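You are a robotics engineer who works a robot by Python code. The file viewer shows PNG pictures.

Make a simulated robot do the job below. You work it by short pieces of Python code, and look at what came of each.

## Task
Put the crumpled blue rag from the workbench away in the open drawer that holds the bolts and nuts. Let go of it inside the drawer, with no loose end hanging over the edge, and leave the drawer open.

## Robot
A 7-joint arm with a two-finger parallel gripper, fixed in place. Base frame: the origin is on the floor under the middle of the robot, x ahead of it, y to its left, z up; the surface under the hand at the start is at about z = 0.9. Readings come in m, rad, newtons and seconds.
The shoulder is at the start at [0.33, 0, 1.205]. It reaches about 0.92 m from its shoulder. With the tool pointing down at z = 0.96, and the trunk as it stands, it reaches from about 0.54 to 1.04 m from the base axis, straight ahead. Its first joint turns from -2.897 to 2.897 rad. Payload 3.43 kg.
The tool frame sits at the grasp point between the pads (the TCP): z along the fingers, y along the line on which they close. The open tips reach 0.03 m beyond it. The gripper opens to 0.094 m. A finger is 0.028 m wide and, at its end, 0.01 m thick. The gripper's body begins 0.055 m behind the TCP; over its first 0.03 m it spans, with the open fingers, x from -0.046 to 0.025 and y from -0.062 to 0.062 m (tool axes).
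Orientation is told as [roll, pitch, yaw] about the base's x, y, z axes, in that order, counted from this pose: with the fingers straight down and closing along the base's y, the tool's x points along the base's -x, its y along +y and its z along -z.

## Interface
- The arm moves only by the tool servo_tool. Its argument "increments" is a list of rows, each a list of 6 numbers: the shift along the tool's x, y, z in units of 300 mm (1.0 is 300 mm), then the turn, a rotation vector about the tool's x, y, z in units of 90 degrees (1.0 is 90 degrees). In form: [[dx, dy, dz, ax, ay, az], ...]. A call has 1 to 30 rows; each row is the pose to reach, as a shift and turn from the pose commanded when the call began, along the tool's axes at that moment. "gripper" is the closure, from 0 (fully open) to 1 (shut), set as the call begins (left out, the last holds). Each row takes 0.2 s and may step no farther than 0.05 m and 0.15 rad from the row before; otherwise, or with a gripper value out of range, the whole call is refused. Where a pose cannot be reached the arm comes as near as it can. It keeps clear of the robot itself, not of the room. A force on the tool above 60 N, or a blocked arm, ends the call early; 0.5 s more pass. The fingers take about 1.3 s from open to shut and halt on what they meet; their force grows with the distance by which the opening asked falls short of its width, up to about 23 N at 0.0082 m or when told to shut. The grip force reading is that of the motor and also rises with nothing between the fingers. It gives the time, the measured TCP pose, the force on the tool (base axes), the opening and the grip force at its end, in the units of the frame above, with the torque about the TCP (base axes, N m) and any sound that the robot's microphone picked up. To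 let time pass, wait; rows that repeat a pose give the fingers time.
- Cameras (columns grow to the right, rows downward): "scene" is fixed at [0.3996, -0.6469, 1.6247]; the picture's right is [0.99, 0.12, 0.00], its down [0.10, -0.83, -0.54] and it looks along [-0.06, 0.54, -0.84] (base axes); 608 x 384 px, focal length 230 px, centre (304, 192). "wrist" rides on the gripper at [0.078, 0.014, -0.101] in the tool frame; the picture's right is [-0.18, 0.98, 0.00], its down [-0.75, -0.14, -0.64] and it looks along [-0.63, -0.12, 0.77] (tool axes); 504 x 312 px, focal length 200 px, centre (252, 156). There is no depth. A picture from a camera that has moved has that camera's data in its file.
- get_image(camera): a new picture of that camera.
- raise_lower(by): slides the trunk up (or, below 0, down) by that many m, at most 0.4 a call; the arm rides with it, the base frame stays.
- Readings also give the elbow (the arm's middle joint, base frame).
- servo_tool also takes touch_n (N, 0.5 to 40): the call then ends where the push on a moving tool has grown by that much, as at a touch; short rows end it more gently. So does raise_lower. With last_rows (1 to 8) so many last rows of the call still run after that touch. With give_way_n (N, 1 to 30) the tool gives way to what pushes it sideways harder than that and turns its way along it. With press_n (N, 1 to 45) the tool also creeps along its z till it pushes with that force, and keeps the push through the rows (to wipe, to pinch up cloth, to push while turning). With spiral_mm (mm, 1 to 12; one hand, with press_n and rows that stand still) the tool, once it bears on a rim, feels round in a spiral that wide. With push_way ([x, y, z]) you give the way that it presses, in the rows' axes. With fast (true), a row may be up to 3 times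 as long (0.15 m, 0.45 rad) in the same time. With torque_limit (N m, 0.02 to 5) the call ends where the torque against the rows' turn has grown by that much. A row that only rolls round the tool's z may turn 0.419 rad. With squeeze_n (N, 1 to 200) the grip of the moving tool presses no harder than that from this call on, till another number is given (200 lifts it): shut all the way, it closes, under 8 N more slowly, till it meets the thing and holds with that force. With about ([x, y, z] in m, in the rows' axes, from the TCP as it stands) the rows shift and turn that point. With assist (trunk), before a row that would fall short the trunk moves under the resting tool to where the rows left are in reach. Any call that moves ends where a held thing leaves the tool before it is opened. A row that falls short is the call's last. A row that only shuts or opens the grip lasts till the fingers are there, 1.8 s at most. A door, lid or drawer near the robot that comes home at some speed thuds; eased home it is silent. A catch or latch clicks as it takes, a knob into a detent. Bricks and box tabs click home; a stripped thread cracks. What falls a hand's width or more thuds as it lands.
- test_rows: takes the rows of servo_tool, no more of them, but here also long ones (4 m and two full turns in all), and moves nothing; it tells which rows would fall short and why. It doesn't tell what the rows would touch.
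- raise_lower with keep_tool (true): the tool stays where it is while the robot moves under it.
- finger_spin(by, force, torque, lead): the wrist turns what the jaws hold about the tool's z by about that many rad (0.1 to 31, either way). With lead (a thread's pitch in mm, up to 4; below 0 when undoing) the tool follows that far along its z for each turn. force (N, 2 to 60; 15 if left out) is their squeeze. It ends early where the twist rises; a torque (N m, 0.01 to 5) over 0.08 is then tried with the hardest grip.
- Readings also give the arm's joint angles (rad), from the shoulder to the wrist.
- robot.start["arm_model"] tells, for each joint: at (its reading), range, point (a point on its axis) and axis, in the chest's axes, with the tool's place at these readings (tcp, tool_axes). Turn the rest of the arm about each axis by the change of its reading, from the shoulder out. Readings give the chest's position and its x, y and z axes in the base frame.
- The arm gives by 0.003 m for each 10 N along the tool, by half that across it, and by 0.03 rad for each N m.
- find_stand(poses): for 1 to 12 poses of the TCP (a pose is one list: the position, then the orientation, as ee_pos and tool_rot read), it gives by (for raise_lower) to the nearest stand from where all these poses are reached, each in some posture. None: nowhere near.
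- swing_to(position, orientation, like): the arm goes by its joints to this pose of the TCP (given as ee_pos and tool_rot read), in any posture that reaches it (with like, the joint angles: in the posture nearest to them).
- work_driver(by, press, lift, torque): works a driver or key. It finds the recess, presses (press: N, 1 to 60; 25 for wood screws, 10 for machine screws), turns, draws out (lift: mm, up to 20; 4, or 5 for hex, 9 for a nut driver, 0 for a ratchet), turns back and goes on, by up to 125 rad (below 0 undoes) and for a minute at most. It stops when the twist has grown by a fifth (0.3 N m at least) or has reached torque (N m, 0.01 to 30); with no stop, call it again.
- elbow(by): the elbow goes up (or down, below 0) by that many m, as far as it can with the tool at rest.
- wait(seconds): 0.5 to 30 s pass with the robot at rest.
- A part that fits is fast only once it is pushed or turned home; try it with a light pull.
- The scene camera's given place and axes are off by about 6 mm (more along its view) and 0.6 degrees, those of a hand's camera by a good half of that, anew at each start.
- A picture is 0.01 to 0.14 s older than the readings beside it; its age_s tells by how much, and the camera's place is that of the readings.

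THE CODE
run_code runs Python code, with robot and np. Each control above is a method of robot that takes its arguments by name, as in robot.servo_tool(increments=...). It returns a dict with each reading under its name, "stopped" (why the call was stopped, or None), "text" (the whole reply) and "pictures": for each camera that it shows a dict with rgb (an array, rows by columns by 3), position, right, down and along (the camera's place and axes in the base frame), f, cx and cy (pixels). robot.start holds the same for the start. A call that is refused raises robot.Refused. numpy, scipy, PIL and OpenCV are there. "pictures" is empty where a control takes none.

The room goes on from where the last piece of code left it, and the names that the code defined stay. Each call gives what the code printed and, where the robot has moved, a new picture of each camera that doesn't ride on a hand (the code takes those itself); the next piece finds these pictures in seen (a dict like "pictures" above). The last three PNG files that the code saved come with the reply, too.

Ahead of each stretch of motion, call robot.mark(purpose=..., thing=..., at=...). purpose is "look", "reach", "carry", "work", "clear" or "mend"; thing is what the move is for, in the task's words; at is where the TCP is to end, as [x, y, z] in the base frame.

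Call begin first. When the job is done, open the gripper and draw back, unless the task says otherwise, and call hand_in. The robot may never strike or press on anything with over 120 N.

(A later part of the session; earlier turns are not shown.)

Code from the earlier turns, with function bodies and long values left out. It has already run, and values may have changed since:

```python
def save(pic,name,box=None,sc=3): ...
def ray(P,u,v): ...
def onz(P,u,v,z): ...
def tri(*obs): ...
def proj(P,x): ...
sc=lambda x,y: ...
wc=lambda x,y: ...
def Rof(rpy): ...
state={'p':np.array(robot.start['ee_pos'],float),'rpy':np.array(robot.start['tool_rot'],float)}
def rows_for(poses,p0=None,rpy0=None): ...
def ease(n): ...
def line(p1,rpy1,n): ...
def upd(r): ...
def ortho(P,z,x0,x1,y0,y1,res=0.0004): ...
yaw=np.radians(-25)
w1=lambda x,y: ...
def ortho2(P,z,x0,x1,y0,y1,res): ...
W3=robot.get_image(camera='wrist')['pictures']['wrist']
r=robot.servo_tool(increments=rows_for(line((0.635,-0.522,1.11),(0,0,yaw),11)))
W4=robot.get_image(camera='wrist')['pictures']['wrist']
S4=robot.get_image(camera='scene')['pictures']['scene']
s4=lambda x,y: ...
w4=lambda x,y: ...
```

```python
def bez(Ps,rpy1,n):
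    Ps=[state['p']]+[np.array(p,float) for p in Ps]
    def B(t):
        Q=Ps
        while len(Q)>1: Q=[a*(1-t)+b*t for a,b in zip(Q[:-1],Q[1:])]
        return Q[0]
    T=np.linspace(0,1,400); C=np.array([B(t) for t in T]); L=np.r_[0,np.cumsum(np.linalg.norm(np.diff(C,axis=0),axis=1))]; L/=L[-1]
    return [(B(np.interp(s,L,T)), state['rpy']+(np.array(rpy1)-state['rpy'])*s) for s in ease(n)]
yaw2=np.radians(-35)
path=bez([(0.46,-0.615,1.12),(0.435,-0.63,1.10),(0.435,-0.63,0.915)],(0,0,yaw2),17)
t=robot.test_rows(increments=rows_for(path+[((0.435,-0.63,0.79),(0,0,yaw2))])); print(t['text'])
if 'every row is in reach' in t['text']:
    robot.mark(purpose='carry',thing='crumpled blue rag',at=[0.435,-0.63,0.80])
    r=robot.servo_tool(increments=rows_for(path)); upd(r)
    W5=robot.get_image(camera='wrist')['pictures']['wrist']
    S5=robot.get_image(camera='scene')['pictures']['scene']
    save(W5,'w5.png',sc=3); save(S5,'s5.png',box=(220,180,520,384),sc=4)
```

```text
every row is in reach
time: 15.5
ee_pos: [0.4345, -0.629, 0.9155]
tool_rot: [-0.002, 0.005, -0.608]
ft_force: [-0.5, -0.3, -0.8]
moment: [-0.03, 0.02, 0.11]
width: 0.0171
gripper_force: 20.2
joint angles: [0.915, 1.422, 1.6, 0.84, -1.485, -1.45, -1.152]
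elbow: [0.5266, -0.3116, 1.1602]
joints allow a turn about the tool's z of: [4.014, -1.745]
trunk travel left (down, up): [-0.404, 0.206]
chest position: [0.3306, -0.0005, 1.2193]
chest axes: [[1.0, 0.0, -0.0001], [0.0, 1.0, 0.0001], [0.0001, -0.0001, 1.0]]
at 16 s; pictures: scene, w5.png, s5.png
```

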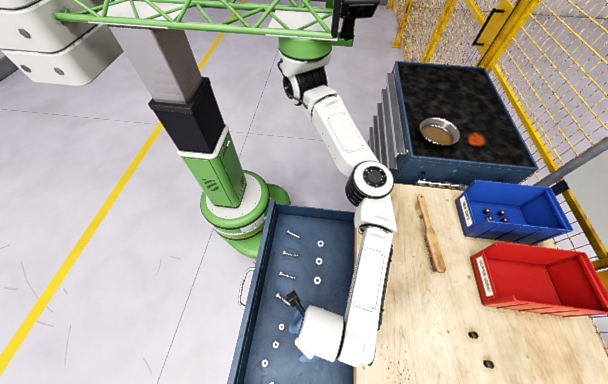

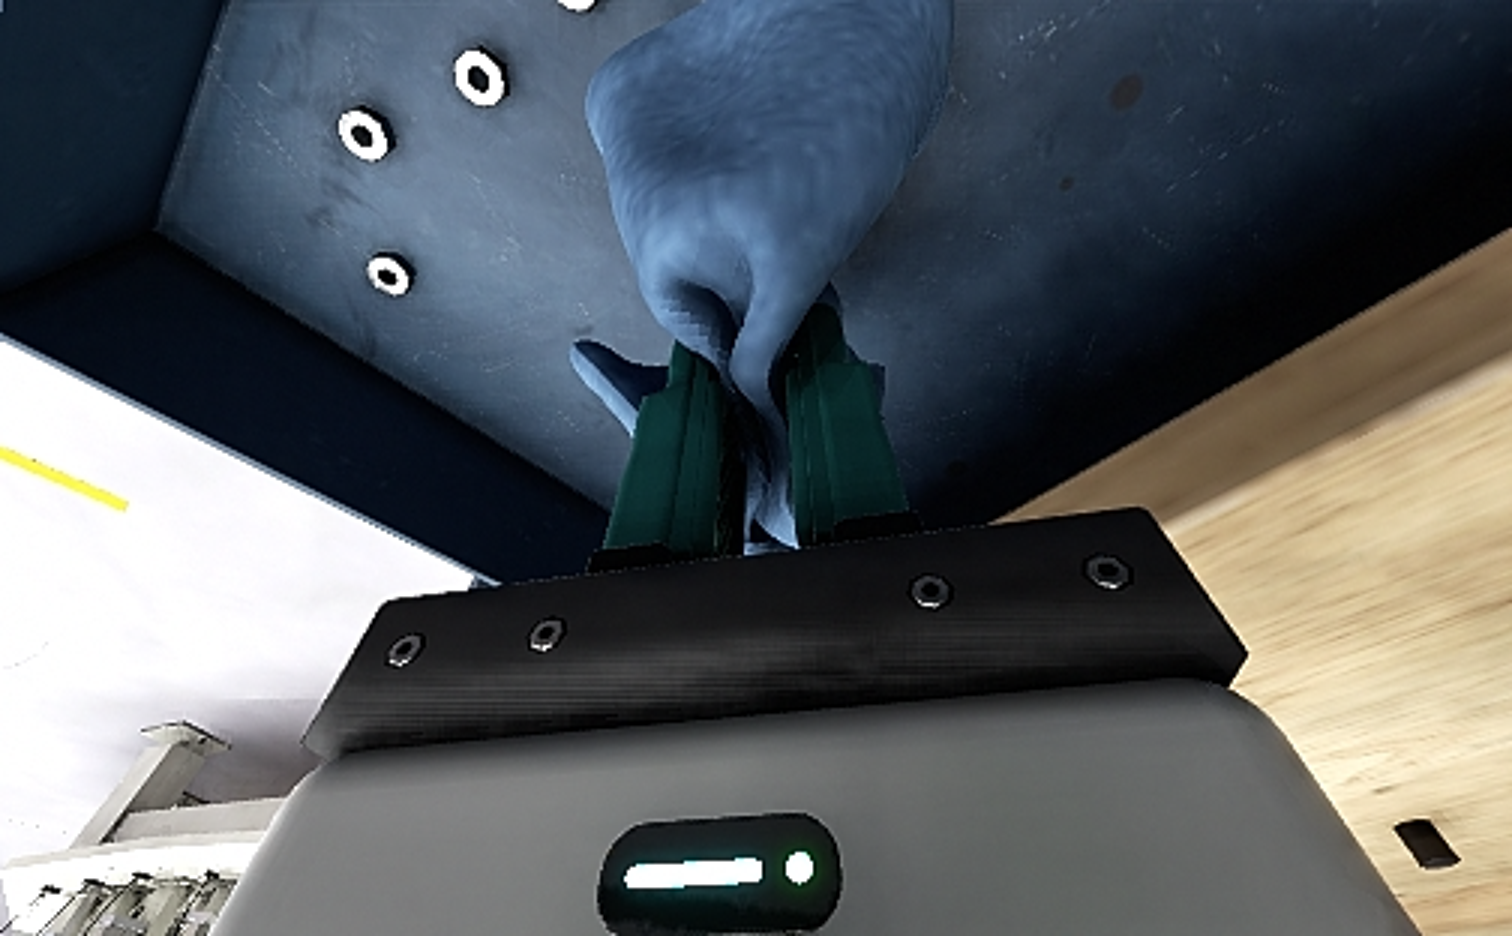

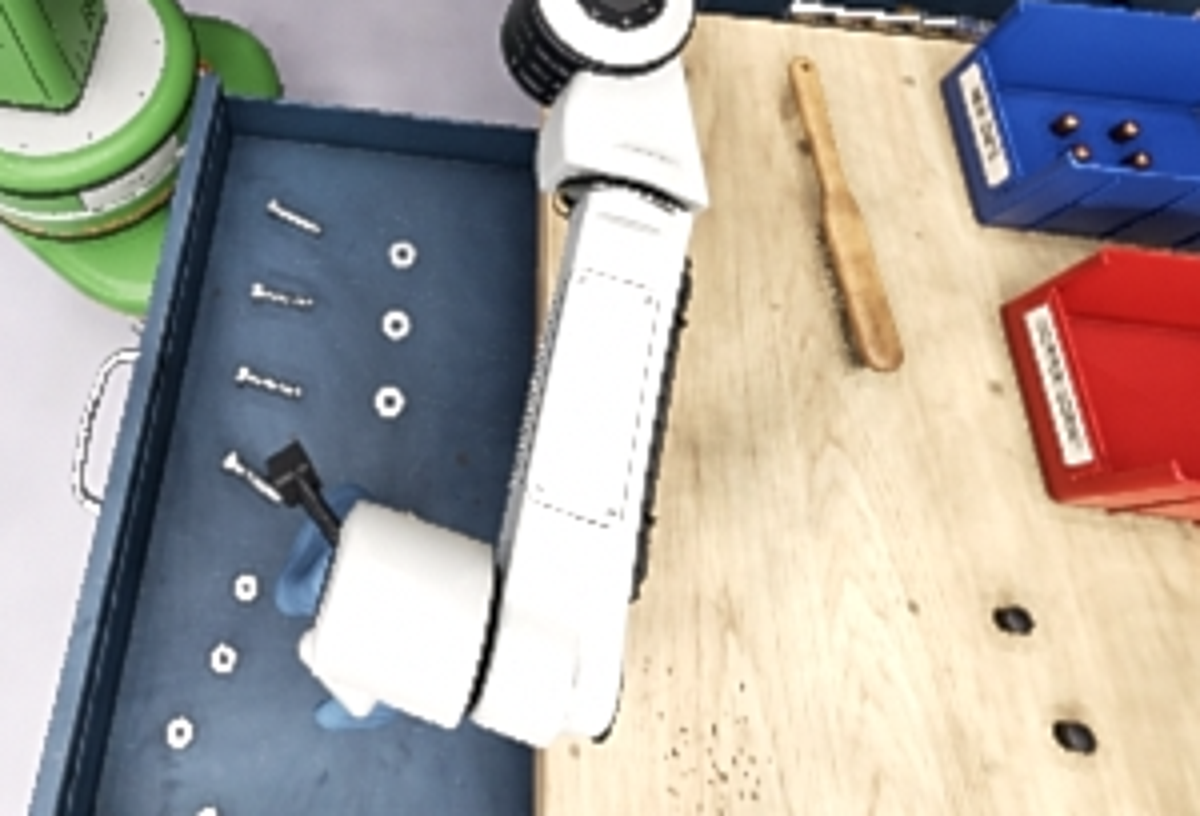

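```python
w5=lambda x,y:(W5,x/3,y/3)
print('nut2',tri(sc(279,823),w5(479,77)))
print('nut3',tri(sc(224,915),w5(363,135)))
print('spot',tri(sc(578,574),w5(1126,92)))
for z in (0.73,0.75,0.77):
    print(z,'W5',[onz(*w5(*p),z).round(3)[:2] for p in [(157,228),(600,505),(225,0),(389,275)]],'W1',[onz(*w1(*p),z).round(3)[:2] for p in [(0,50),(280,270)]])
for z in (0.80,0.82,0.84,0.86):
    print(z,'rim W5',[onz(*w5(*p),z).round(3)[:2] for p in [(0,335),(490,585)]],'W1',[onz(*w1(*p),z).round(3)[:2] for p in [(0,200),(215,345)]])
print('bench edge',[onz(*w5(*p),0.9).round(3) for p in [(1165,530),(1510,365)]])
```

```text
nut2 (array([ 0.3171, -0.671 ,  0.7332]), [0.0068, 0.0068])
nut3 (array([ 0.2927, -0.7223,  0.7364]), [0.0073, 0.0073])
spot (array([ 0.4908, -0.506 ,  0.7806]), [0.0007, 0.0007])
0.73 W5 [array([ 0.245, -0.834]), array([ 0.496, -0.836]), array([ 0.242, -0.719]), array([ 0.332, -0.78 ])] W1 [array([ 0.368, -0.836]), array([ 0.525, -0.834])]
0.75 W5 [array([ 0.254, -0.816]), array([ 0.488, -0.818]), array([ 0.252, -0.708]), array([ 0.335, -0.766])] W1 [array([ 0.378, -0.818]), array([ 0.528, -0.817])]
0.77 W5 [array([ 0.263, -0.798]), array([ 0.48, -0.8 ]), array([ 0.262, -0.698]), array([ 0.338, -0.751])] W1 [array([ 0.389, -0.801]), array([ 0.531, -0.799])]
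0.8 rim W5 [array([ 0.243, -0.863]), array([ 0.459, -0.866])] W1 [array([ 0.428, -0.856]), array([ 0.536, -0.854])]
0.82 rim W5 [array([ 0.256, -0.836]), array([ 0.452, -0.839])] W1 [array([ 0.437, -0.834]), array([ 0.539, -0.831])]
0.84 rim W5 [array([ 0.268, -0.809]), array([ 0.445, -0.812])] W1 [array([ 0.446, -0.811]), array([ 0.542, -0.809])]
0.86 rim W5 [array([ 0.281, -0.782]), array([ 0.437, -0.785])] W1 [array([ 0.455, -0.789]), array([ 0.545, -0.787])]
bench edge [array([ 0.545, -0.577,  0.9  ]), array([ 0.547, -0.502,  0.9  ])]
at 16 s; pictures: none, as the robot has not moved
```

```python
r=robot.servo_tool(increments=rows_for(line((0.443,-0.632,0.808),(0,0,yaw2),9))); upd(r)
W6=robot.get_image(camera='wrist')['pictures']['wrist']
S6=robot.get_image(camera='scene')['pictures']['scene']
save(W6,'w6.png',sc=3); save(S6,'s6.png',box=(220,180,520,384),sc=4)
```

```text
time: 18.2
ee_pos: [0.444, -0.6326, 0.8079]
tool_rot: [0.004, 0.0, -0.616]
ft_force: [-0.2, -0.2, 0.2]
moment: [0.0, 0.01, 0.14]
width: 0.0171
gripper_force: 20.0
joint angles: [1.007, 1.26, 1.583, 0.592, -1.401, -1.311, -1.009]
elbow: [0.4904, -0.3211, 1.1055]
joints allow a turn about the tool's z of: [4.014, -1.92]
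trunk travel left (down, up): [-0.414, 0.196]
chest position: [0.3305, -0.0005, 1.2193]
chest axes: [[1.0, 0.0, -0.0001], [0.0, 1.0, 0.0002], [0.0001, -0.0002, 1.0]]
at 18 s; pictures: scene, w6.png, s6.png
```

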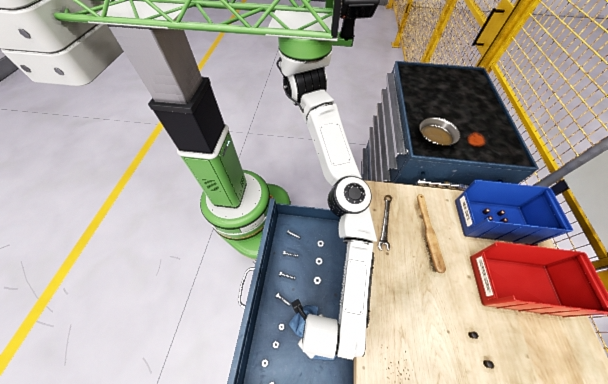

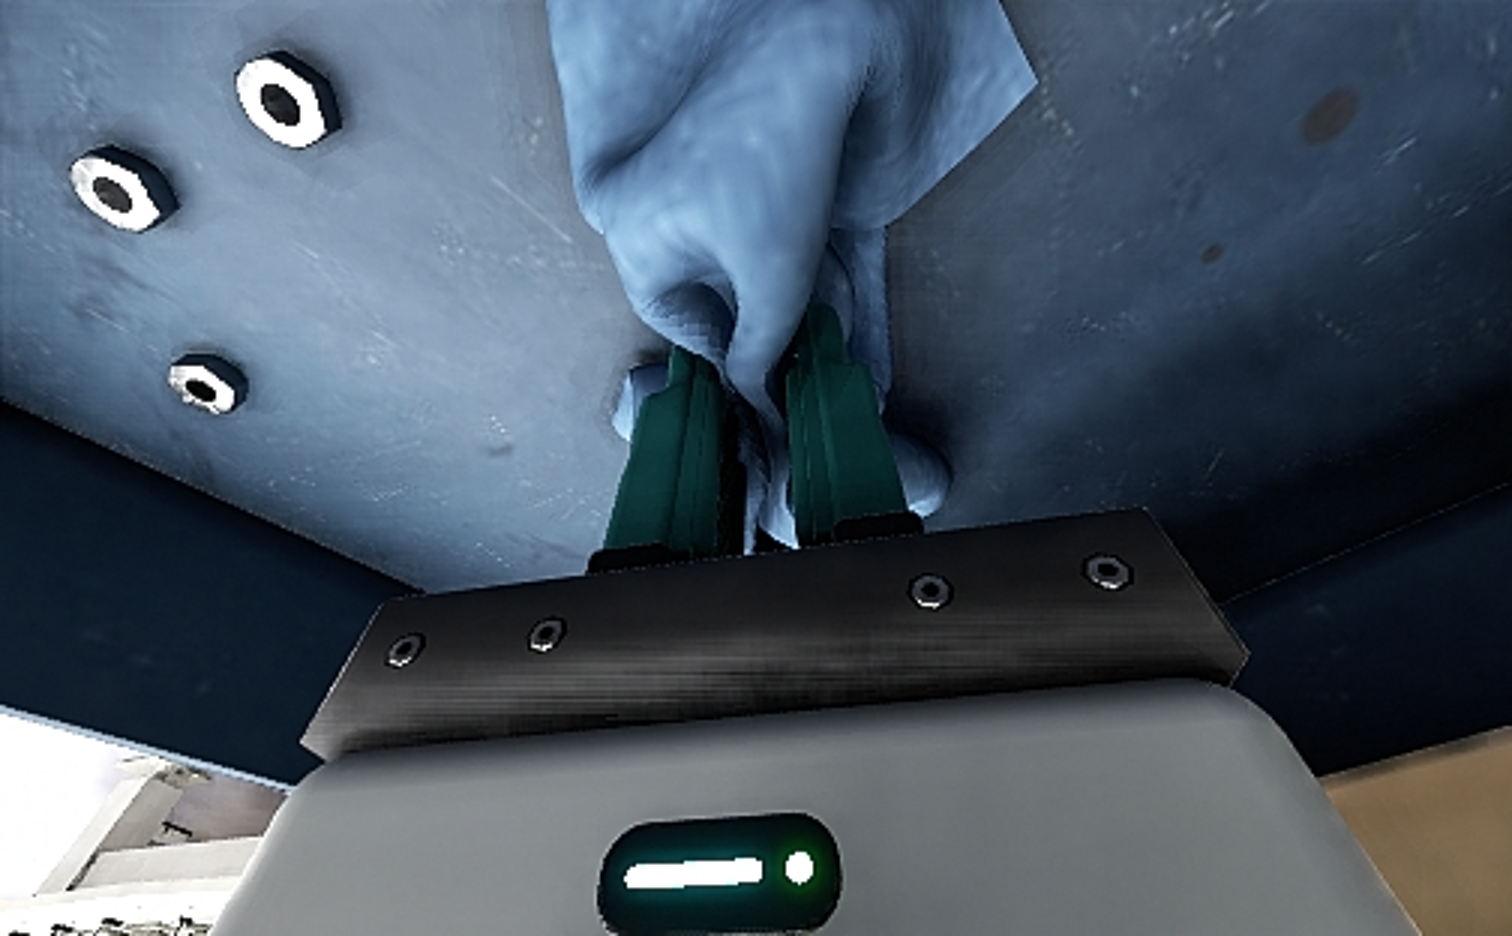

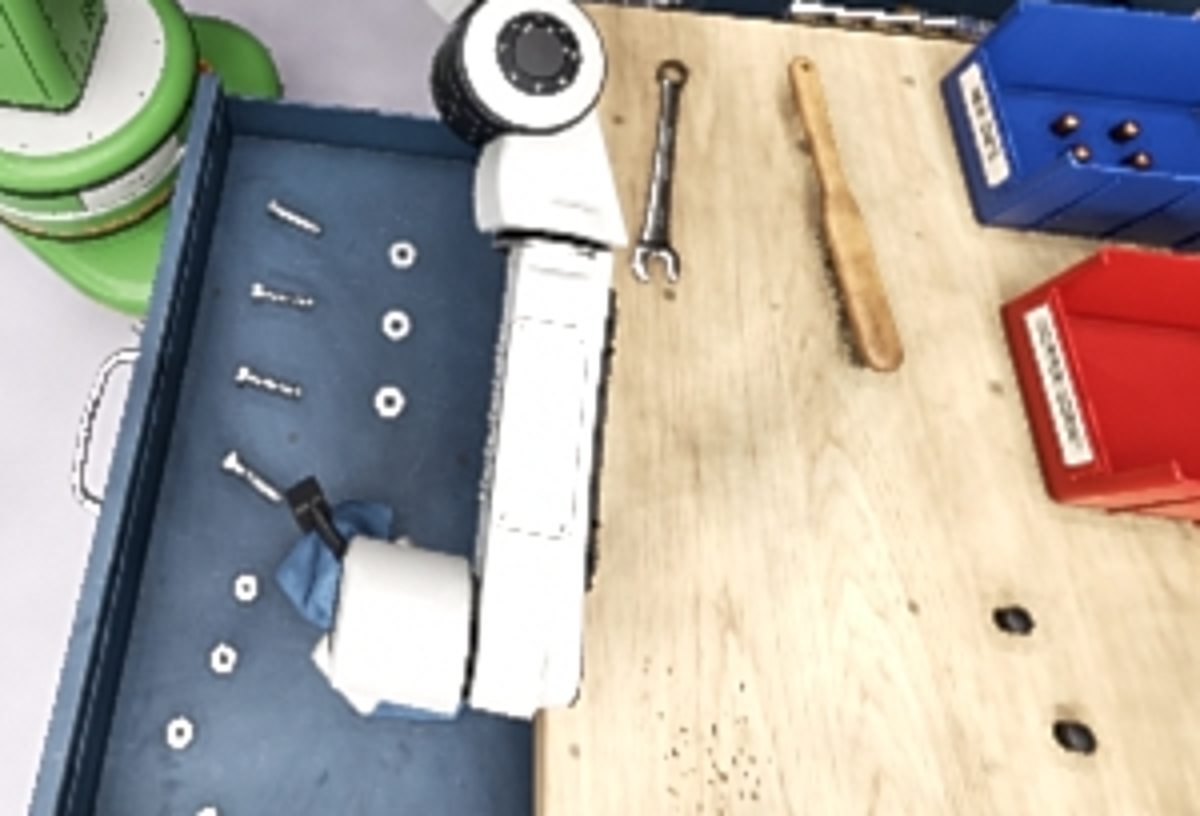

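```python
robot.mark(purpose='clear',thing='crumpled blue rag',at=[0.50,-0.50,1.12])
r=robot.servo_tool(increments=[[0,0,0,0,0,0]],gripper=0.0); upd(r)
if r['width']>0.08:
    r=robot.servo_tool(increments=rows_for(bez([(0.44,-0.632,1.0),(0.44,-0.62,1.08),(0.50,-0.50,1.12)],(0,0,yaw2),16))); upd(r)
W7=robot.get_image(camera='wrist')['pictures']['wrist']
S7=robot.get_image(camera='scene')['pictures']['scene']
save(W7,'w7.png',sc=3); save(S7,'s7.png',box=(220,180,520,384),sc=4)
```

```text
time: 19.6
ee_pos: [0.4444, -0.6303, 0.8108]
tool_rot: [0.002, 0.0, -0.617]
ft_force: [0.2, 0.1, 0.9]
mean force: [-0.18, 0.02, 0.06]
moment: [0.0, -0.03, 0.0]
width: 0.0941
gripper_force: 0.0
joint angles: [1.004, 1.26, 1.581, 0.597, -1.4, -1.312, -1.009]
elbow: [0.4878, -0.3172, 1.106]
joints allow a turn about the tool's z of: [4.014, -1.92]
trunk travel left (down, up): [-0.414, 0.196]
chest position: [0.3306, -0.0005, 1.2193]
chest axes: [[1.0, 0.0, -0.0001], [0.0, 1.0, 0.0001], [0.0001, -0.0001, 1.0]]
time: 23.3
ee_pos: [0.4978, -0.5012, 1.1197]
tool_rot: [0.0, -0.004, -0.609]
ft_force: [0.0, 0.1, -0.3]
moment: [0.04, 0.02, -0.03]
width: 0.0941
gripper_force: 0.1
joint angles: [0.494, 1.677, 1.421, 1.422, -1.653, -1.733, -1.323]
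elbow: [0.638, -0.2068, 1.2695]
joints allow a turn about the tool's z of: [4.189, -1.745]
trunk travel left (down, up): [-0.414, 0.196]
chest position: [0.3302, 0.0011, 1.2231]
chest axes: [[1.0, 0.0, -0.0001], [0.0, 1.0, 0.0001], [0.0001, -0.0001, 1.0]]
at 23 s; pictures: scene, w7.png, s7.png
```

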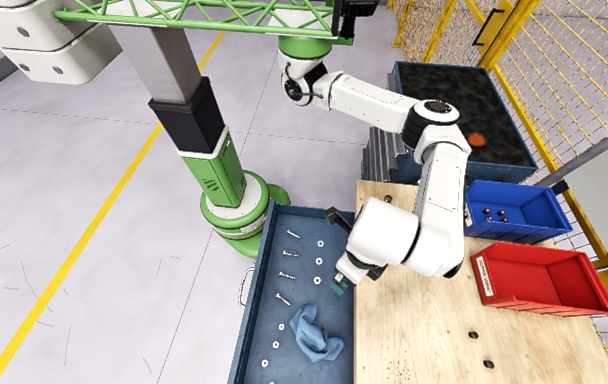

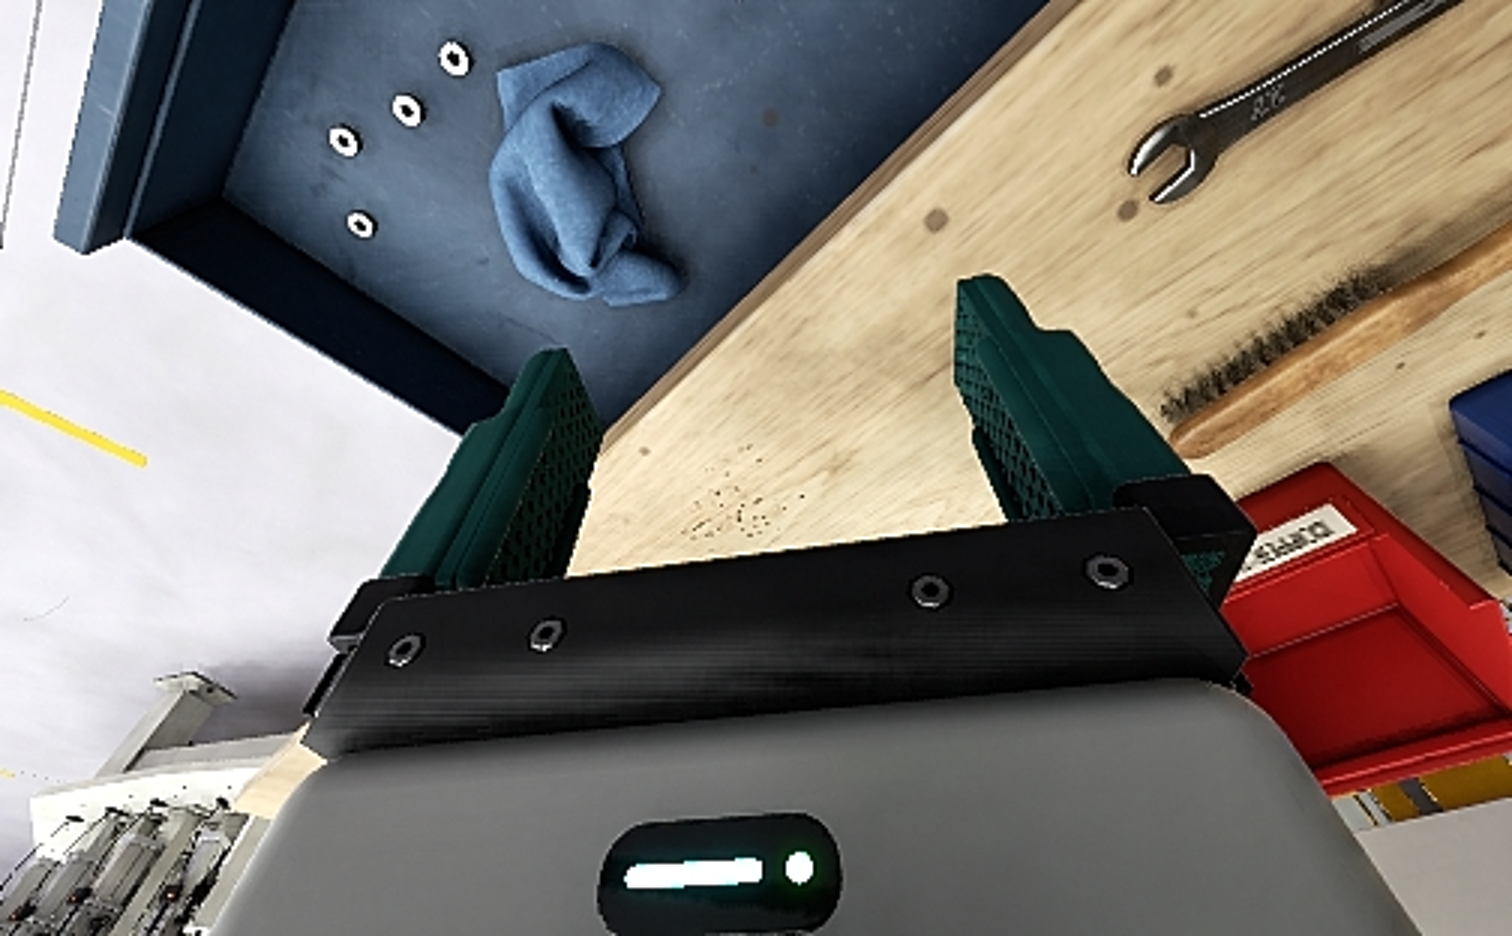

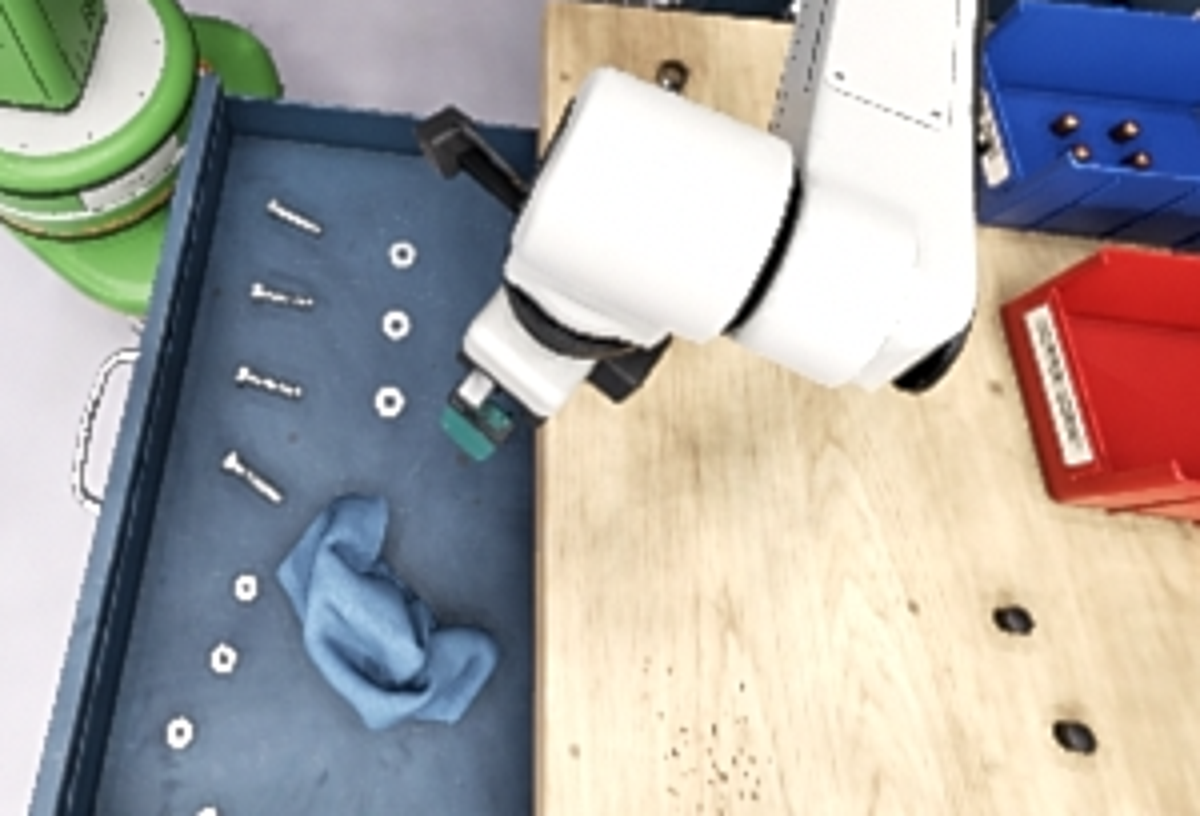

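Request:
hand_in()

```text
Handed in.
```

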